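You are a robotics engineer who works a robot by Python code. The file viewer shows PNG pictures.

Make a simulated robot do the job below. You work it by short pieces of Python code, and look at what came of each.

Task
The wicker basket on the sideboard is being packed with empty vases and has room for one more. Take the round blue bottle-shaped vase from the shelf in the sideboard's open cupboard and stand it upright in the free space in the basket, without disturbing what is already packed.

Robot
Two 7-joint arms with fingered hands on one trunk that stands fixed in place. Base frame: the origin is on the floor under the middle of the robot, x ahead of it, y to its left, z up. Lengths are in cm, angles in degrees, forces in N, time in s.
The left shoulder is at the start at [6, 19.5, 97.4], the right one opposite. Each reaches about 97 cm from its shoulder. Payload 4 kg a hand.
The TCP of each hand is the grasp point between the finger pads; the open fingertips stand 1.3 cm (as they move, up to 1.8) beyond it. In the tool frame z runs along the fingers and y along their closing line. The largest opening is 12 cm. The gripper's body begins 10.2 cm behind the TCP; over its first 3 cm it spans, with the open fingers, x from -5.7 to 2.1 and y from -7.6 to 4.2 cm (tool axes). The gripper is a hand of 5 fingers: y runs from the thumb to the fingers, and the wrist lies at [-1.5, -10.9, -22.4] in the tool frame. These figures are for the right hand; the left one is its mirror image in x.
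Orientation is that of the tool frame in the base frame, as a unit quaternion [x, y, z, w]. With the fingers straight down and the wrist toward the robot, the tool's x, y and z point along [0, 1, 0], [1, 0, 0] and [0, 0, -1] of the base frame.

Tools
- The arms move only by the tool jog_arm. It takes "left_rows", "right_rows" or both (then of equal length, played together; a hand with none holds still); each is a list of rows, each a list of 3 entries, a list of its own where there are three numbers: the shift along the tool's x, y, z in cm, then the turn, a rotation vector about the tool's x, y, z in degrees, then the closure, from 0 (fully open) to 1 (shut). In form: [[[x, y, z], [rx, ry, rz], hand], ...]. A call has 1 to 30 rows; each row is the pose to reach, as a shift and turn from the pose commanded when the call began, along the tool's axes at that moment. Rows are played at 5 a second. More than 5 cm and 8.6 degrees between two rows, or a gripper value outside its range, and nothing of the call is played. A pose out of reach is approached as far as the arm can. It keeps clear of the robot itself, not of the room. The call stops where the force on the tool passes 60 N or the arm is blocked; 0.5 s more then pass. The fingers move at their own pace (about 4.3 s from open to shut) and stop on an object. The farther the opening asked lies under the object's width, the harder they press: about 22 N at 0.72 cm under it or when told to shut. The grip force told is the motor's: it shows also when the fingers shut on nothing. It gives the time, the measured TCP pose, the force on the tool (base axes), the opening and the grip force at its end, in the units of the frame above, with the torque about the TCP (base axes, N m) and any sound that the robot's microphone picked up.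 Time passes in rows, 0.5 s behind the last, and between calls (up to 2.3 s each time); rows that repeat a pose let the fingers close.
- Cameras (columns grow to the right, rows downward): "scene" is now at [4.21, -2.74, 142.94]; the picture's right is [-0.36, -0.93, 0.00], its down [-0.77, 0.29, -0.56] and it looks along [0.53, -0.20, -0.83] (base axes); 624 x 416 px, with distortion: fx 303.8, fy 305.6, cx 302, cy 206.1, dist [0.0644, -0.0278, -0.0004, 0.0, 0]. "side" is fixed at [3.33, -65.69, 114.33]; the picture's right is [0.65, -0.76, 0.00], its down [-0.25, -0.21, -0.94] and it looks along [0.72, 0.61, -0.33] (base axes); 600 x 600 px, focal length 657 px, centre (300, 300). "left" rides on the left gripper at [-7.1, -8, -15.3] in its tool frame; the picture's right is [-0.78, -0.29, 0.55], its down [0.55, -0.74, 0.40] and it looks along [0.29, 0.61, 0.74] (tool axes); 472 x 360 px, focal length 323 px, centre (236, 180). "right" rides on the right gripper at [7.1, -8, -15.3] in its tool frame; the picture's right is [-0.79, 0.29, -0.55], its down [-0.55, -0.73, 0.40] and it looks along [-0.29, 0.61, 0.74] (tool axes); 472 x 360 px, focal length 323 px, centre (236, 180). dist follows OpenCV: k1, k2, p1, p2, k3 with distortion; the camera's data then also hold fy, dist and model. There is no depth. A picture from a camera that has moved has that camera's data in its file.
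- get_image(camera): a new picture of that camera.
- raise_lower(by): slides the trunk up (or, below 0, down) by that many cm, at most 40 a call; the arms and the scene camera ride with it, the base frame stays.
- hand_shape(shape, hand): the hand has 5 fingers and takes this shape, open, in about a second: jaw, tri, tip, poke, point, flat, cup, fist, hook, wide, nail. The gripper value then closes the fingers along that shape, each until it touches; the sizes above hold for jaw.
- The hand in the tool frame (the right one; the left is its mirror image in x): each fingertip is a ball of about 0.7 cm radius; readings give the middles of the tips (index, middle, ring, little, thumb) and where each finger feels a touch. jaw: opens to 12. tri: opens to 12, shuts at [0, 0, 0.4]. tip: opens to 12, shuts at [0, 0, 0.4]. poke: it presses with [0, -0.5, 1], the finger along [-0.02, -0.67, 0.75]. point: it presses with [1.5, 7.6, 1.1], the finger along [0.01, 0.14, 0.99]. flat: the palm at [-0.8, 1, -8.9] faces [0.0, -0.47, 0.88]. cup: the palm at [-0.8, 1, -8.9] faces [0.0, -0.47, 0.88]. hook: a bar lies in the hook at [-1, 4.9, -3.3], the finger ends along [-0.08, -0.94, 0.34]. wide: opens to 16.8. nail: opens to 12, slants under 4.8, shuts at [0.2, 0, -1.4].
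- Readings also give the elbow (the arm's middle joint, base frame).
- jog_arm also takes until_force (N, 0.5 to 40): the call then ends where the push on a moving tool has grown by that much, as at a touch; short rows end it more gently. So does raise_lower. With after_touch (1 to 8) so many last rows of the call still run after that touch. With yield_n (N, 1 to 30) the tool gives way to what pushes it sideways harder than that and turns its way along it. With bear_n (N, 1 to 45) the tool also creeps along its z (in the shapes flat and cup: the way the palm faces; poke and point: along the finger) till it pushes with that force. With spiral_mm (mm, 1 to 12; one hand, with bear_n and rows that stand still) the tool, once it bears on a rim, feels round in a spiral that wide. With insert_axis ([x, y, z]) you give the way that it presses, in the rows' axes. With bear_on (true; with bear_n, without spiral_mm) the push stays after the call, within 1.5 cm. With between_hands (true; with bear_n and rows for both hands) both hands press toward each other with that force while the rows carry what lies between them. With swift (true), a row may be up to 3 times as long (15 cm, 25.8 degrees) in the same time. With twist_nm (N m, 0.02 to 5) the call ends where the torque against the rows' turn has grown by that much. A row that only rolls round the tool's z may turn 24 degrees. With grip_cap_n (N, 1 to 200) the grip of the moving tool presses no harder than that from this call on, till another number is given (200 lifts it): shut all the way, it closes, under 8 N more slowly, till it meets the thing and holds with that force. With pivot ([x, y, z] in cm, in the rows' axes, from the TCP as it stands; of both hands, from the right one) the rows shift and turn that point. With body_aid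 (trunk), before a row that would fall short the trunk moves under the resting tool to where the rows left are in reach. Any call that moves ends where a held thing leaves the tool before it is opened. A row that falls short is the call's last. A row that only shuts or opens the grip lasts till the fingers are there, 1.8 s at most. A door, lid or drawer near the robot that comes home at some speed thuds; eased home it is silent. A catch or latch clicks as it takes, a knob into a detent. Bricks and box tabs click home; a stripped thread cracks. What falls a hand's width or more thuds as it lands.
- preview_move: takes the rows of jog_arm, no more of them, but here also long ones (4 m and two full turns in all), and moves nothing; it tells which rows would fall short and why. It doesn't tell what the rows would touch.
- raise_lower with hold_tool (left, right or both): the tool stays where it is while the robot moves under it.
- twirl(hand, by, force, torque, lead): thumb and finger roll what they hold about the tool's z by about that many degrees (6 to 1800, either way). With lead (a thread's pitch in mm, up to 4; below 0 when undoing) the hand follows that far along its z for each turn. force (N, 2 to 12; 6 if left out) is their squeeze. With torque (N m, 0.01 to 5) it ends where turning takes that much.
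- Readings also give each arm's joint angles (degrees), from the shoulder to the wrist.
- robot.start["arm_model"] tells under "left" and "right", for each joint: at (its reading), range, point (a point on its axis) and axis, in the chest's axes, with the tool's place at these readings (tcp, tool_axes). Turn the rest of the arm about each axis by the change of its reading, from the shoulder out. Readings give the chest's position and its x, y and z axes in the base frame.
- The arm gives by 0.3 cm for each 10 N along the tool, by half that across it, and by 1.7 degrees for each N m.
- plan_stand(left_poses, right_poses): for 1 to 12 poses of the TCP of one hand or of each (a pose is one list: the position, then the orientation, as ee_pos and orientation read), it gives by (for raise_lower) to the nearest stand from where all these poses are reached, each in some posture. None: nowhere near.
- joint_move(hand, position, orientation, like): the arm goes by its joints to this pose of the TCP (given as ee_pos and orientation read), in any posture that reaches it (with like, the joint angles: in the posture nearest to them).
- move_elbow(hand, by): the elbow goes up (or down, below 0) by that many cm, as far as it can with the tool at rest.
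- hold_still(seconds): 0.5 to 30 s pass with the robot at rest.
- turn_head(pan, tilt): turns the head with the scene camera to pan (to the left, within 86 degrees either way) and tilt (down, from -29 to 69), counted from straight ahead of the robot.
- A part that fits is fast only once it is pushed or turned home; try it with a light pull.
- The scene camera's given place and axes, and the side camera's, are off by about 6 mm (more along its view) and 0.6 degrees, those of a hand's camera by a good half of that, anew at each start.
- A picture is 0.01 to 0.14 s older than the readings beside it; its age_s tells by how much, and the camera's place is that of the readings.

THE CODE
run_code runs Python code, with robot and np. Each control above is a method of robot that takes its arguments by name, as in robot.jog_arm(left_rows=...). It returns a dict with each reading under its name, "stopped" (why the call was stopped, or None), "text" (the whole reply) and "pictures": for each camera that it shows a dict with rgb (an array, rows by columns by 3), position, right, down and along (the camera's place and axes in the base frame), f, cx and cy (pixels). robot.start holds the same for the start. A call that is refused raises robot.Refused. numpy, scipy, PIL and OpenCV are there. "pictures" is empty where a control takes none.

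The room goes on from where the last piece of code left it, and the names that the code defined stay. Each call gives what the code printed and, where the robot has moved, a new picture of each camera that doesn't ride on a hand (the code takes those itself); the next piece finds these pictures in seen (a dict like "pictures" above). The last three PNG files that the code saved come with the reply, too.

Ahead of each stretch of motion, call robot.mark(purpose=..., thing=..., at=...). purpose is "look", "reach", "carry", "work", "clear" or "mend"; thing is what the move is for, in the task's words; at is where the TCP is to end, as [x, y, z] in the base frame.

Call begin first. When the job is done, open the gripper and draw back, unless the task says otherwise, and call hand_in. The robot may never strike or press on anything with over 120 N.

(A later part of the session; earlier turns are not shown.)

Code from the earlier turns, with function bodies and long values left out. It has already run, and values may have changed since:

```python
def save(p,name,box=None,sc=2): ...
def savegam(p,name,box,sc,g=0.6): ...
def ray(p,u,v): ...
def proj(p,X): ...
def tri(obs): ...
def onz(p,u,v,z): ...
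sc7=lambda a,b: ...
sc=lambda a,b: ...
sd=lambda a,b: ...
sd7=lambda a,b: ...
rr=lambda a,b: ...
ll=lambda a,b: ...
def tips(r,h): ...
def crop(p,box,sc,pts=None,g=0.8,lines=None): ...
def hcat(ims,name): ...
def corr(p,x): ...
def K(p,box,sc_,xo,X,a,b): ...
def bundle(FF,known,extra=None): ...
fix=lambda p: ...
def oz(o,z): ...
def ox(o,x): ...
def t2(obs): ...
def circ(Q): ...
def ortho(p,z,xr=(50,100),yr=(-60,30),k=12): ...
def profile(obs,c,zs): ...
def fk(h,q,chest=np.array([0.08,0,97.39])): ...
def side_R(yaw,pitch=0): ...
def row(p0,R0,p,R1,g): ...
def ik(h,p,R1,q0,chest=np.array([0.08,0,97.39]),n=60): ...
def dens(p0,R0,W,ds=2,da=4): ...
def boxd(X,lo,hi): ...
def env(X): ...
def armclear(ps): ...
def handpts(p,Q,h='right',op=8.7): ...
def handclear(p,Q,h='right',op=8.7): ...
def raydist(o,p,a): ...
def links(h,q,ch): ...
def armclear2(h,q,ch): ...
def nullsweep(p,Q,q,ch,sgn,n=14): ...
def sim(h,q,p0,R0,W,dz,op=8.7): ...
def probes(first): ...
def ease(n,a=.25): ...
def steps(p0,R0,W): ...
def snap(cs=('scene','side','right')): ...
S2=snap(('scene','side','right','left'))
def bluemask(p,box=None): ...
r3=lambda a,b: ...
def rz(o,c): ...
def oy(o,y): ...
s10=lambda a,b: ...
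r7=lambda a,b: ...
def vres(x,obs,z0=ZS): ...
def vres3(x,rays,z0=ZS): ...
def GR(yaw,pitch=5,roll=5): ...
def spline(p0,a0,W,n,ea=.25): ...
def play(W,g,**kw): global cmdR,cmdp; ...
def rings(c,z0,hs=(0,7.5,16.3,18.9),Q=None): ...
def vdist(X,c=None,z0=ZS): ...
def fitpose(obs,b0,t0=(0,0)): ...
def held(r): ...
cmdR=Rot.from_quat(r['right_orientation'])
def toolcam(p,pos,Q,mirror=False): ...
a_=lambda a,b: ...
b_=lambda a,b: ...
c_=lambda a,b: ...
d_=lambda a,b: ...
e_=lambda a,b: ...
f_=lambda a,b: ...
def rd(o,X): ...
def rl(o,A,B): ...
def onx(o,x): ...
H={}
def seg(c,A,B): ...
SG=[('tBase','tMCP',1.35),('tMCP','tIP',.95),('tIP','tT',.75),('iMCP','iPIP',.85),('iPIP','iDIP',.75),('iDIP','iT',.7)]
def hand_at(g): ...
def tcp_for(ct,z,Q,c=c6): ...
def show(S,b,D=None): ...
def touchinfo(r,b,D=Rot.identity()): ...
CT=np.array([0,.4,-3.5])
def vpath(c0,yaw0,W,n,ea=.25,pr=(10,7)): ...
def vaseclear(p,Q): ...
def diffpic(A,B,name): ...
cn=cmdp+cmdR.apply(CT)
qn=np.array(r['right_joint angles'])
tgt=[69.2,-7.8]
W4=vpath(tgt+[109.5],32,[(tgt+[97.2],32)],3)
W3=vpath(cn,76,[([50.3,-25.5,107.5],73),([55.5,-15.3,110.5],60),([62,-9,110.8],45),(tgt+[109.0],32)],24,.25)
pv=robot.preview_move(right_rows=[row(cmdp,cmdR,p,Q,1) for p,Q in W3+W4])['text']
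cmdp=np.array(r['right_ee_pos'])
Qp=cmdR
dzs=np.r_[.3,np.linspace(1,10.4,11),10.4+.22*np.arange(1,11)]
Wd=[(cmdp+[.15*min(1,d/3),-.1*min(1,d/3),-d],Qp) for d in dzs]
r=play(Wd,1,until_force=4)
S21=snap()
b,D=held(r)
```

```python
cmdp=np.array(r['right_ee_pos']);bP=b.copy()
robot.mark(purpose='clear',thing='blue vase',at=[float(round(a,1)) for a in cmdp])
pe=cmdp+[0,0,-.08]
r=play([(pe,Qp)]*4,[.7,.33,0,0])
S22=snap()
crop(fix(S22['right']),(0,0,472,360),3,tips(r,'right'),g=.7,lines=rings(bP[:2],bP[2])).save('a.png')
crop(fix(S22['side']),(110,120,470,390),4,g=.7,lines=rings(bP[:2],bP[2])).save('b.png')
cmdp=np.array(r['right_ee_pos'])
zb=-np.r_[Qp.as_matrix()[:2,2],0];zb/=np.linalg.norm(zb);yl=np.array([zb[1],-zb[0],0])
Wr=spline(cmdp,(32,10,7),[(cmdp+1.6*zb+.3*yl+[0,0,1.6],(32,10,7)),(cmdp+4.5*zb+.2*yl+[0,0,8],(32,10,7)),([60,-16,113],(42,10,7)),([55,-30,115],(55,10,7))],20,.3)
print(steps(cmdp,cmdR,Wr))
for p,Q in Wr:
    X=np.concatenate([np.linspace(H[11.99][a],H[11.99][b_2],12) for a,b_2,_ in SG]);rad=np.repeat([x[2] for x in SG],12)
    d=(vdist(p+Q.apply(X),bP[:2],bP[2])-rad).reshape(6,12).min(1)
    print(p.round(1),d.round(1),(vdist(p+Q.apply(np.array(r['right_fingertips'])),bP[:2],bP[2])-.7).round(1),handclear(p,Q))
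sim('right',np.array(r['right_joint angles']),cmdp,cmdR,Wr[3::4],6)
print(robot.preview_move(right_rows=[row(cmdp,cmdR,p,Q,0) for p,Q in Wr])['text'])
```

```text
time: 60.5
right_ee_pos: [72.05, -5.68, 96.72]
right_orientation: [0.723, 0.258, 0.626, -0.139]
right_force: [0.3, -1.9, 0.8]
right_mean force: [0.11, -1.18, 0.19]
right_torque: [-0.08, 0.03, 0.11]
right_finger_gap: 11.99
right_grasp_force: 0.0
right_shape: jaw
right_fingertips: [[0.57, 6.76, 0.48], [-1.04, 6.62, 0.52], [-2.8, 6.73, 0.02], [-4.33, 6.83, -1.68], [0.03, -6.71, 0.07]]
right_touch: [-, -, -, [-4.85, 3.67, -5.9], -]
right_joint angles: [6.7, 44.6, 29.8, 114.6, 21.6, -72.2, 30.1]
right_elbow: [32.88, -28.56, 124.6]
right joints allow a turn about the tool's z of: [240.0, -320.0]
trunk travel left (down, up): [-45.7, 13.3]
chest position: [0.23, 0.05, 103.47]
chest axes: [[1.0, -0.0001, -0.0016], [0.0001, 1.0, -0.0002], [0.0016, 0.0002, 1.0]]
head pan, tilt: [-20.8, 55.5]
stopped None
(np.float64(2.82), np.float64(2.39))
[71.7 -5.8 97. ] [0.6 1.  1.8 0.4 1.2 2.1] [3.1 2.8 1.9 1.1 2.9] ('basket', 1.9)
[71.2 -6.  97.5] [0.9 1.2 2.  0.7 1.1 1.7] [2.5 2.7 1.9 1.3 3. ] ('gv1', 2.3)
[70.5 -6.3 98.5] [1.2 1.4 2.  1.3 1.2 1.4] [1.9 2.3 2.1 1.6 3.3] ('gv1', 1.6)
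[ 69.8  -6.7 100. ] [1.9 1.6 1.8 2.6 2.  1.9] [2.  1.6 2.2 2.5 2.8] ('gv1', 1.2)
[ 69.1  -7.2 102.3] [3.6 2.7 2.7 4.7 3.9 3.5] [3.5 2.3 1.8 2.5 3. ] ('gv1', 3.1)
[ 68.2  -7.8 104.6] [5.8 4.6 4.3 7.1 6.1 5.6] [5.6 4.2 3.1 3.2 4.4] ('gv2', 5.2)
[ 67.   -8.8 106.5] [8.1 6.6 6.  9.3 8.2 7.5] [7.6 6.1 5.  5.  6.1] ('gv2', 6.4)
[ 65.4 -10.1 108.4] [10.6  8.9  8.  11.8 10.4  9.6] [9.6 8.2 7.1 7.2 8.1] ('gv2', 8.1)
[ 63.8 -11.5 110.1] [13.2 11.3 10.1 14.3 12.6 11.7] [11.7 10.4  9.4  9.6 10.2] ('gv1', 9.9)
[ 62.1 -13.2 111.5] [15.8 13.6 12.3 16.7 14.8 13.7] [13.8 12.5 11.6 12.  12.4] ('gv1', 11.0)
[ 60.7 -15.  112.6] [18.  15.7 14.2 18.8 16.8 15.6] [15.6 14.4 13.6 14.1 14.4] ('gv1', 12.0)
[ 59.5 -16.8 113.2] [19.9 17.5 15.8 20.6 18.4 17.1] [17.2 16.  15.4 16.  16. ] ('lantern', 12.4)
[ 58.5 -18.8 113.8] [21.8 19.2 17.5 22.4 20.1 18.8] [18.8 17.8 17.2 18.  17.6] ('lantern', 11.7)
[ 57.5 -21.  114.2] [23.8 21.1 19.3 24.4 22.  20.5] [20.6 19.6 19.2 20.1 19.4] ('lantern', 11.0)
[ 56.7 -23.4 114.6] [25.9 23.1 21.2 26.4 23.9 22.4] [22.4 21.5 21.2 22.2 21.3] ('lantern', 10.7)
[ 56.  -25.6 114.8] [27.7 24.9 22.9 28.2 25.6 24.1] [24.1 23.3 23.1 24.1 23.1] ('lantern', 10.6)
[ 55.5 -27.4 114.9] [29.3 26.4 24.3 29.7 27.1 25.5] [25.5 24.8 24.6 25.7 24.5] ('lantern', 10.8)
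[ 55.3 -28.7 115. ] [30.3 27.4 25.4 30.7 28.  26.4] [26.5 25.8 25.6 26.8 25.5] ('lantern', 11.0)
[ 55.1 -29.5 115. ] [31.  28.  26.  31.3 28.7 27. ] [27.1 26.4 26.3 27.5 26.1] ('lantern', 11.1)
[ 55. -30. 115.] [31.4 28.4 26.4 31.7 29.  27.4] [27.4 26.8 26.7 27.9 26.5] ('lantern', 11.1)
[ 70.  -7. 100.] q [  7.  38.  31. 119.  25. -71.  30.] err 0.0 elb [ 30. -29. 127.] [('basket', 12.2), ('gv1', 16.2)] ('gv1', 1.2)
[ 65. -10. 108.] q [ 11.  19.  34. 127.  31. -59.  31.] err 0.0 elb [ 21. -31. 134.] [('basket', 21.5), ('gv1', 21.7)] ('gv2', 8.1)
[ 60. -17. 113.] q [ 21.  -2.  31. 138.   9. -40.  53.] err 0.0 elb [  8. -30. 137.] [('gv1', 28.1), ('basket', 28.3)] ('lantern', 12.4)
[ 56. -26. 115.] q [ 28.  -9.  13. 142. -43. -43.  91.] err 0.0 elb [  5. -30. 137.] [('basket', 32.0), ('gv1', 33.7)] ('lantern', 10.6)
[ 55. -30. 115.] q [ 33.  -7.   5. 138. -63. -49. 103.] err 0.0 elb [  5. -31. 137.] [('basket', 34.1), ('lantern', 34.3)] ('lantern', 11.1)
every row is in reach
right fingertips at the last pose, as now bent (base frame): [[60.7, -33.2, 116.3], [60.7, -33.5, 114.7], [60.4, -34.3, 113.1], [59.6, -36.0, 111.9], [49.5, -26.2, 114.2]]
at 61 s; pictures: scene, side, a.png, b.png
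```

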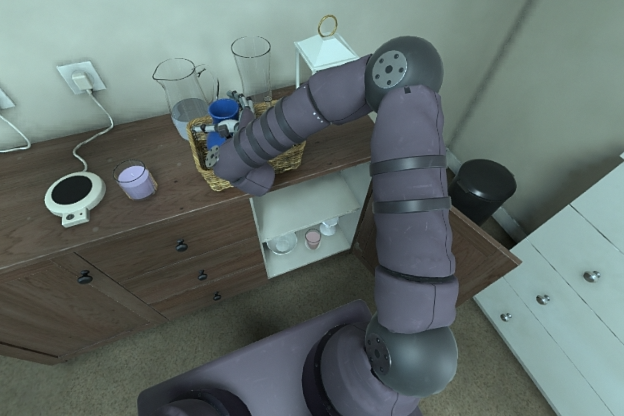

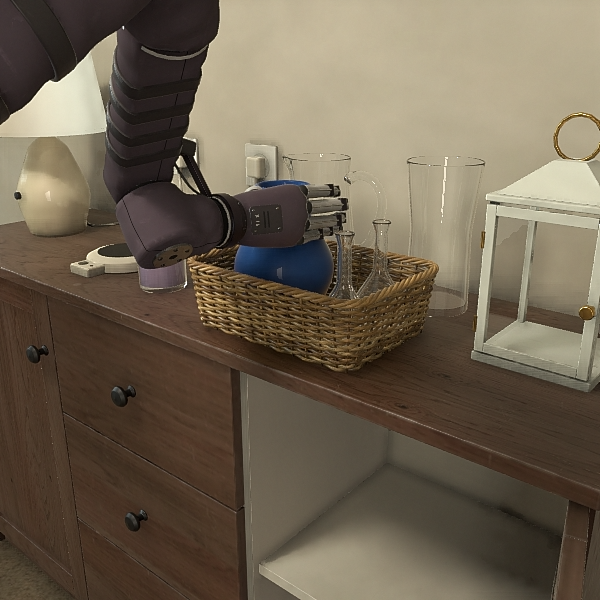

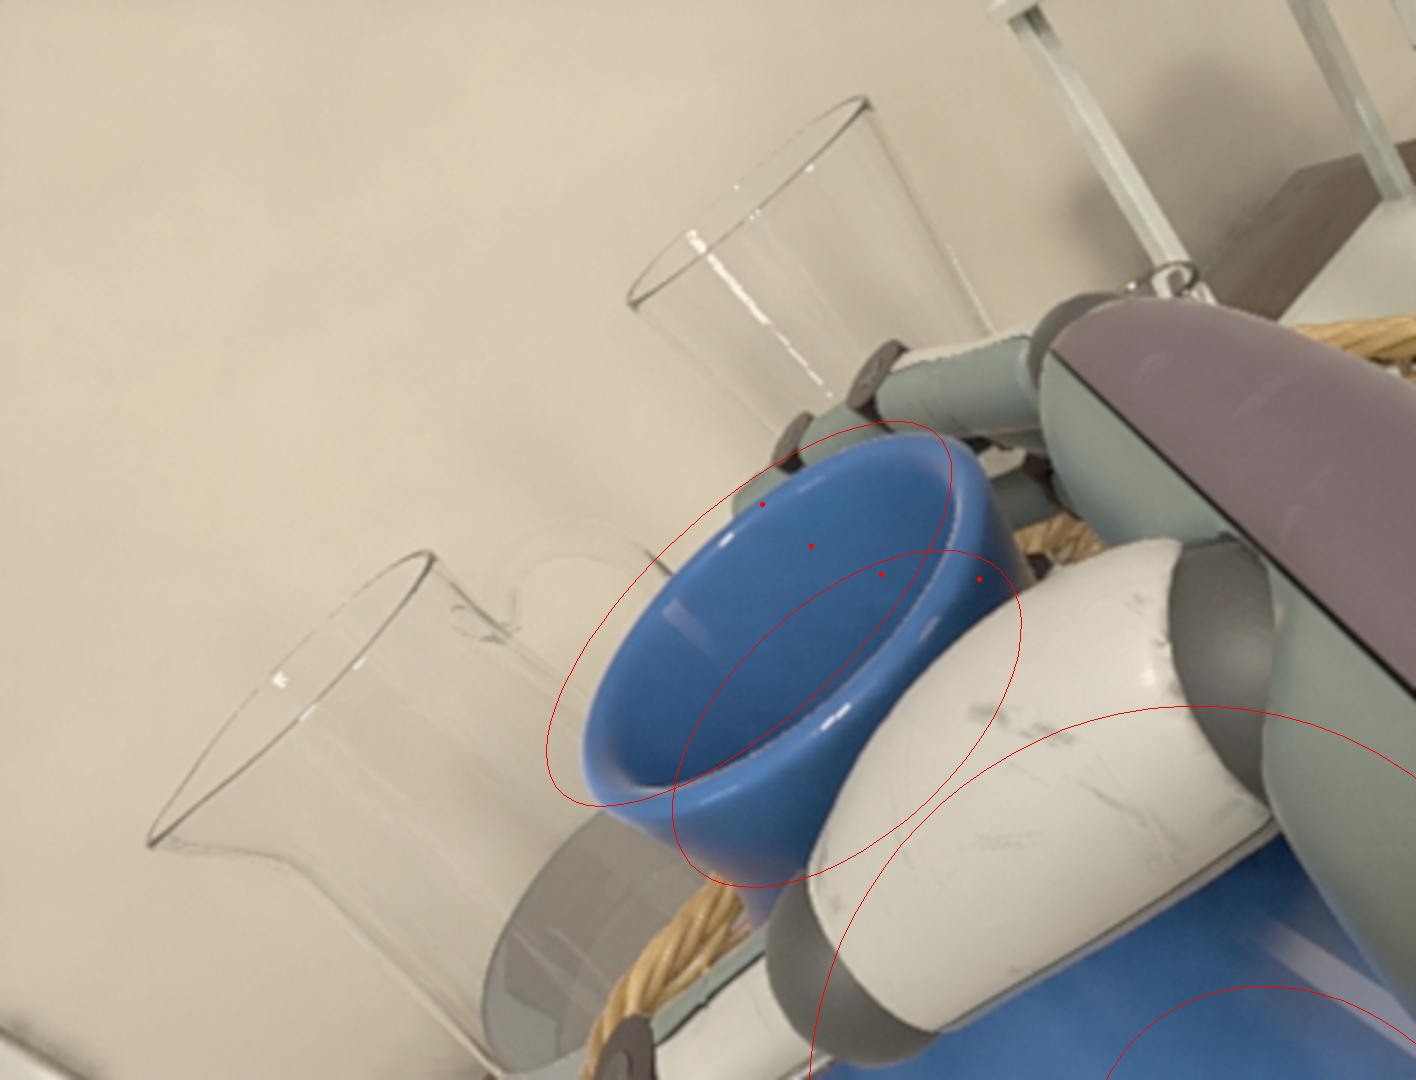

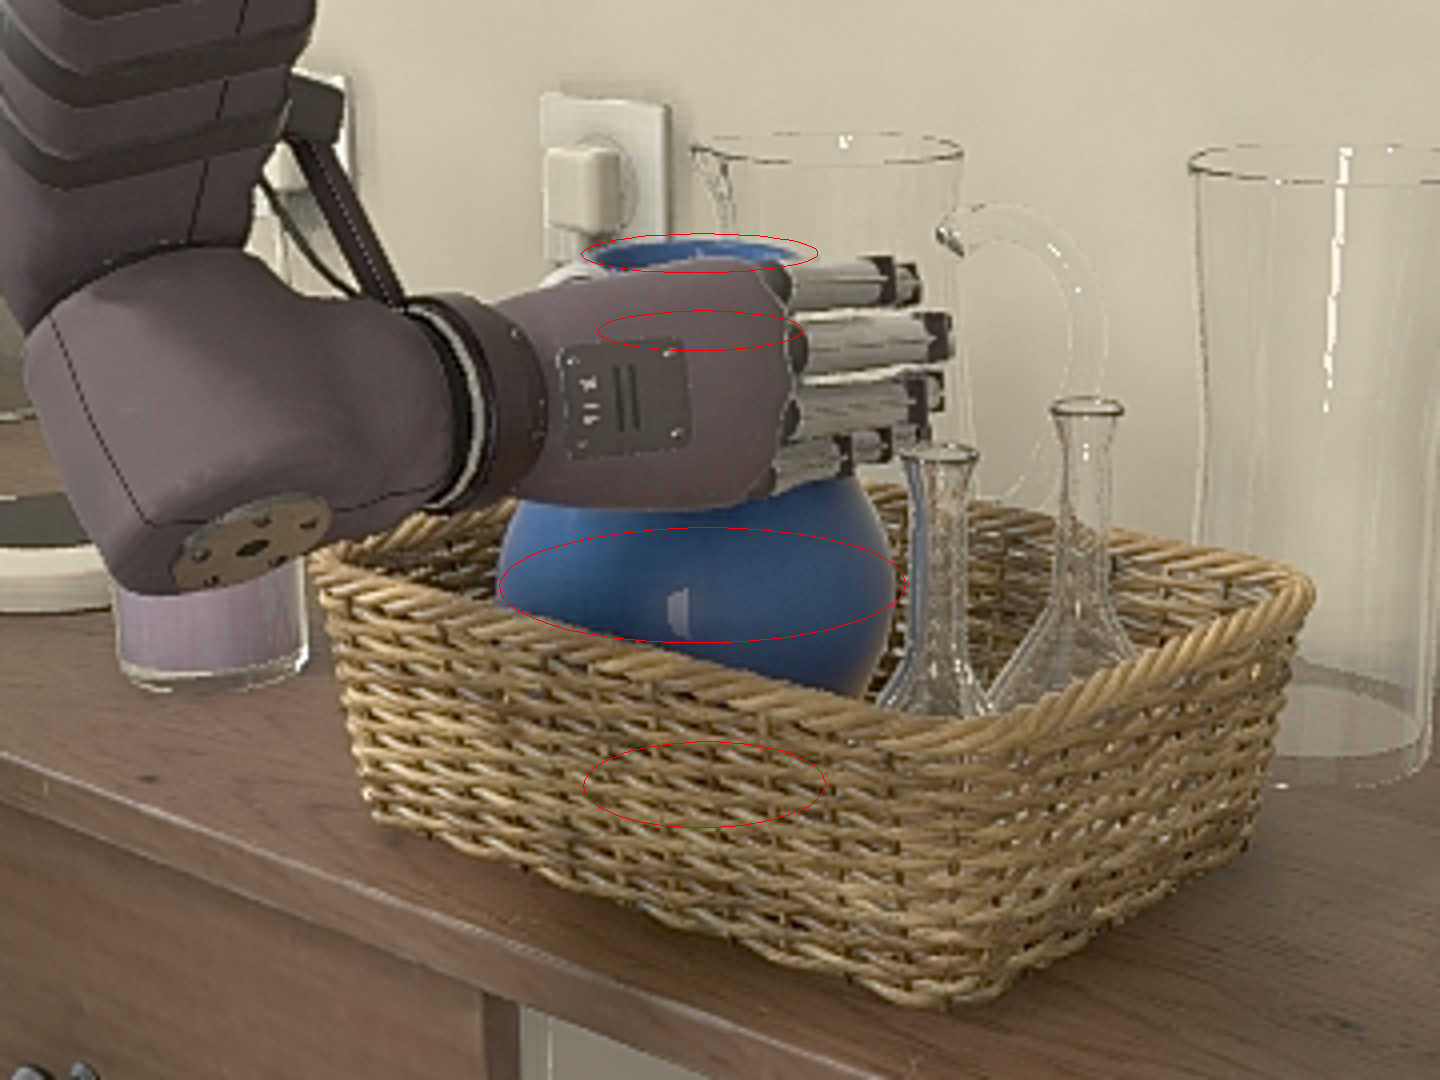

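```python
Wr=spline(cmdp,(32,10,7),[(cmdp+2.0*zb+[0,0,1.5],(32,10,7)),(cmdp+4.8*zb+[0,0,8],(32,10,7)),([60.5,-16,112],(42,10,7)),([55,-30,113],(55,10,7))],22,.35)
pv=robot.preview_move(right_rows=[row(cmdp,cmdR,p,Q,0) for p,Q in Wr])['text'];print(pv)
if pv.startswith('every row'):
    robot.mark(purpose='clear',thing='blue vase',at=[55,-30,113])
    r=play(Wr,0)
    S23=snap()
    crop(fix(S23['side']),(110,120,470,390),4,g=.7,lines=rings(bP[:2],bP[2])).save('a.png')
    crop(fix(S23['scene']),(145,30,345,210),6).save('b.png')
    diffpic(S23['side'],S2['side'],'c.png')
```

```text
every row is in reach
right fingertips at the last pose, as now bent (base frame): [[60.7, -33.2, 114.3], [60.7, -33.5, 112.7], [60.5, -34.3, 111.1], [59.6, -36.0, 109.9], [49.5, -26.2, 112.2]]
time: 65.3
right_ee_pos: [54.91, -29.97, 112.94]
right_orientation: [0.657, 0.394, 0.588, -0.26]
right_force: [0.0, 0.1, 0.3]
right_torque: [0.03, 0.01, -0.01]
right_finger_gap: 11.99
right_grasp_force: 0.0
right_shape: jaw
right_fingertips: [[0.57, 6.76, 0.48], [-1.04, 6.62, 0.52], [-2.8, 6.73, 0.02], [-4.3, 6.84, -1.78], [0.03, -6.71, 0.07]]
right_joint angles: [33.3, -5.7, 5.5, 139.4, -61.0, -51.1, 99.2]
right_elbow: [6.33, -31.45, 137.25]
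right joints allow a turn about the tool's z of: [40.0, -310.0]
trunk travel left (down, up): [-45.7, 13.3]
chest position: [0.13, 0.0, 103.52]
chest axes: [[1.0, 0.0, -0.0008], [0.0, 1.0, 0.0002], [0.0008, -0.0002, 1.0]]
head pan, tilt: [-20.8, 55.5]
stopped None
at 65 s; pictures: scene, side, a.png, b.png, c.png
```

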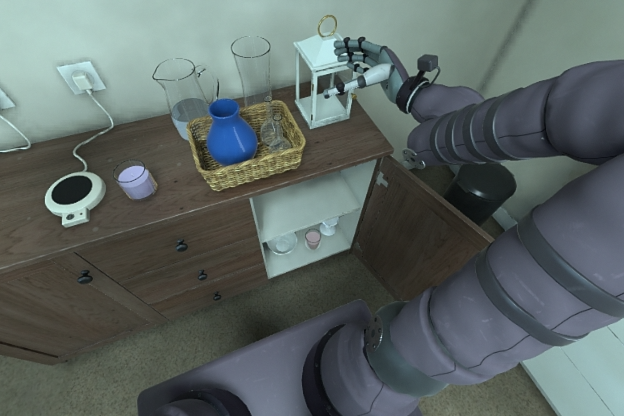

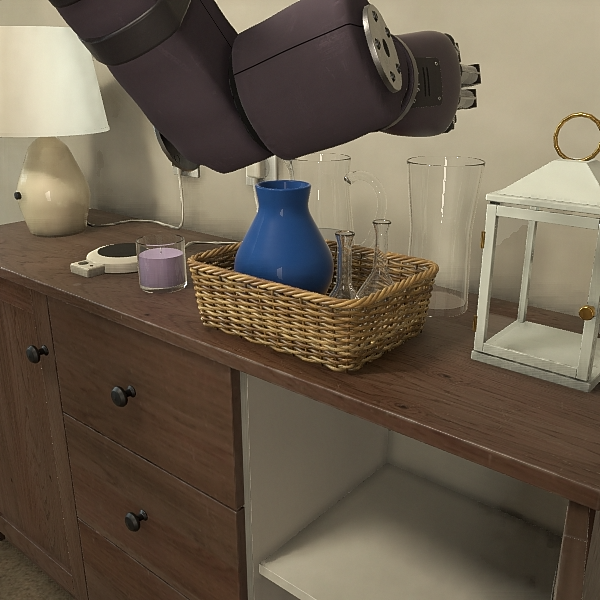

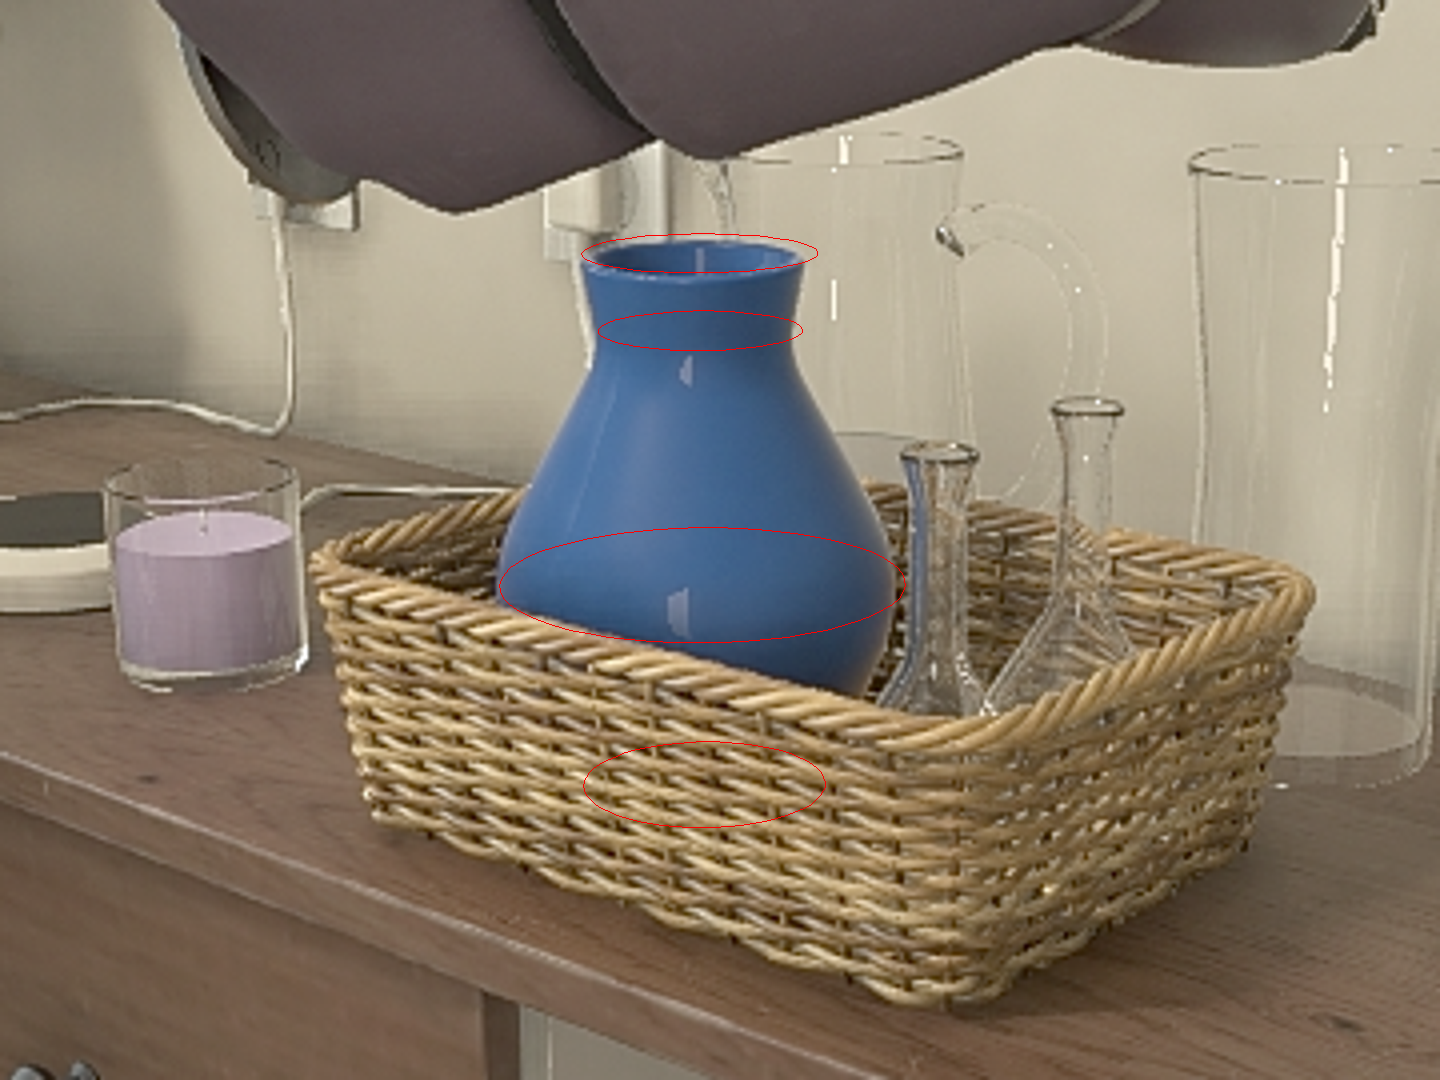

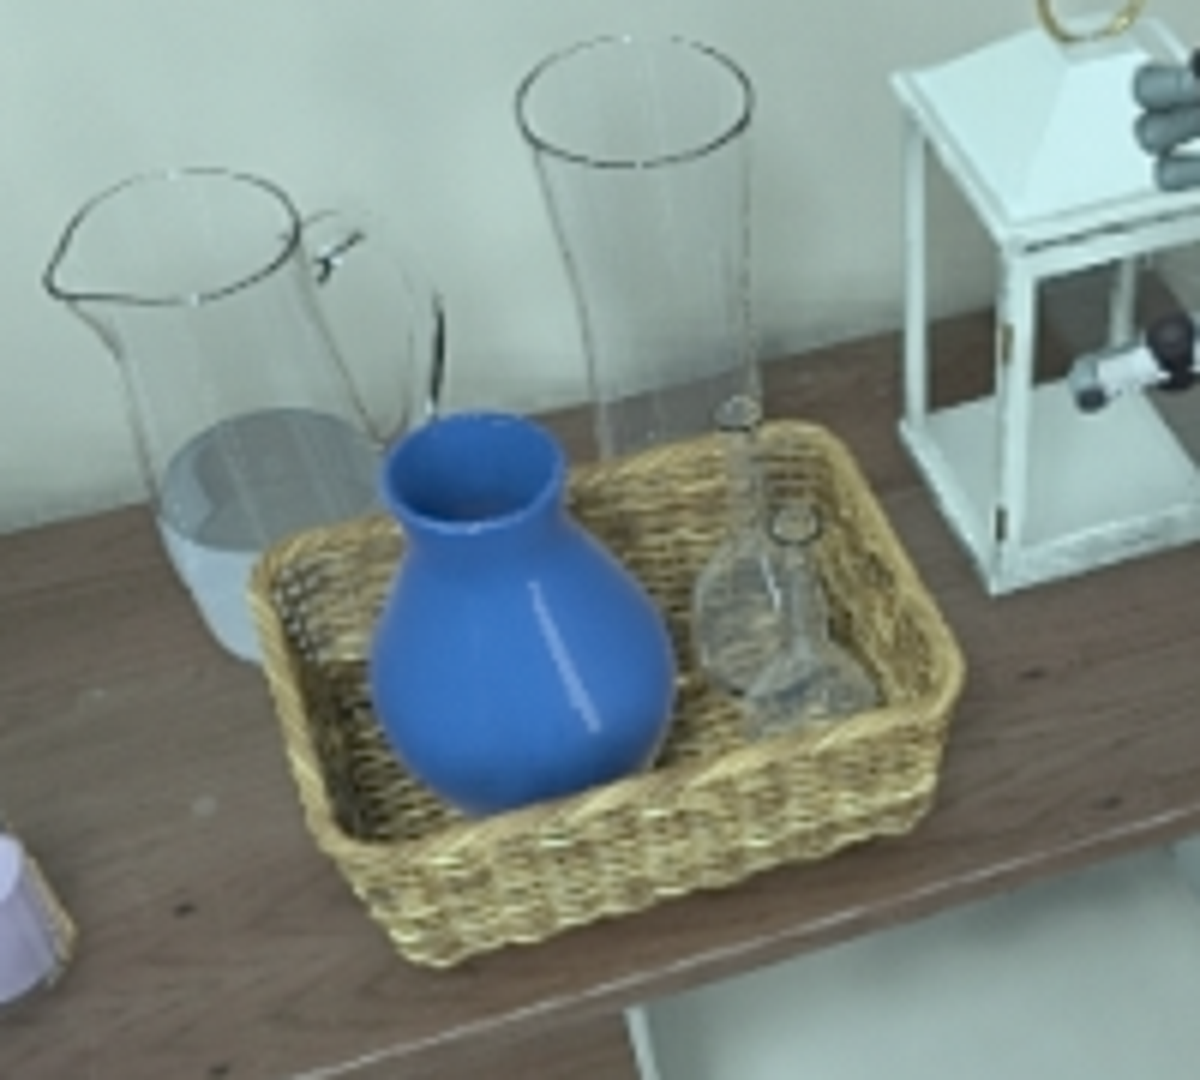

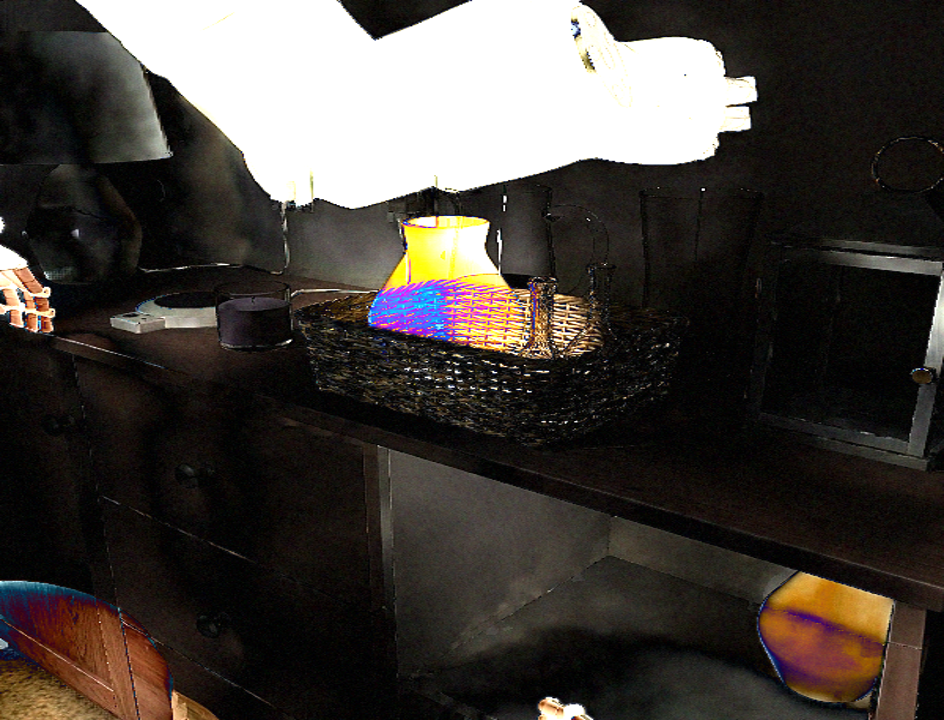

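Request:
hand_in()

```text
Handed in.
```

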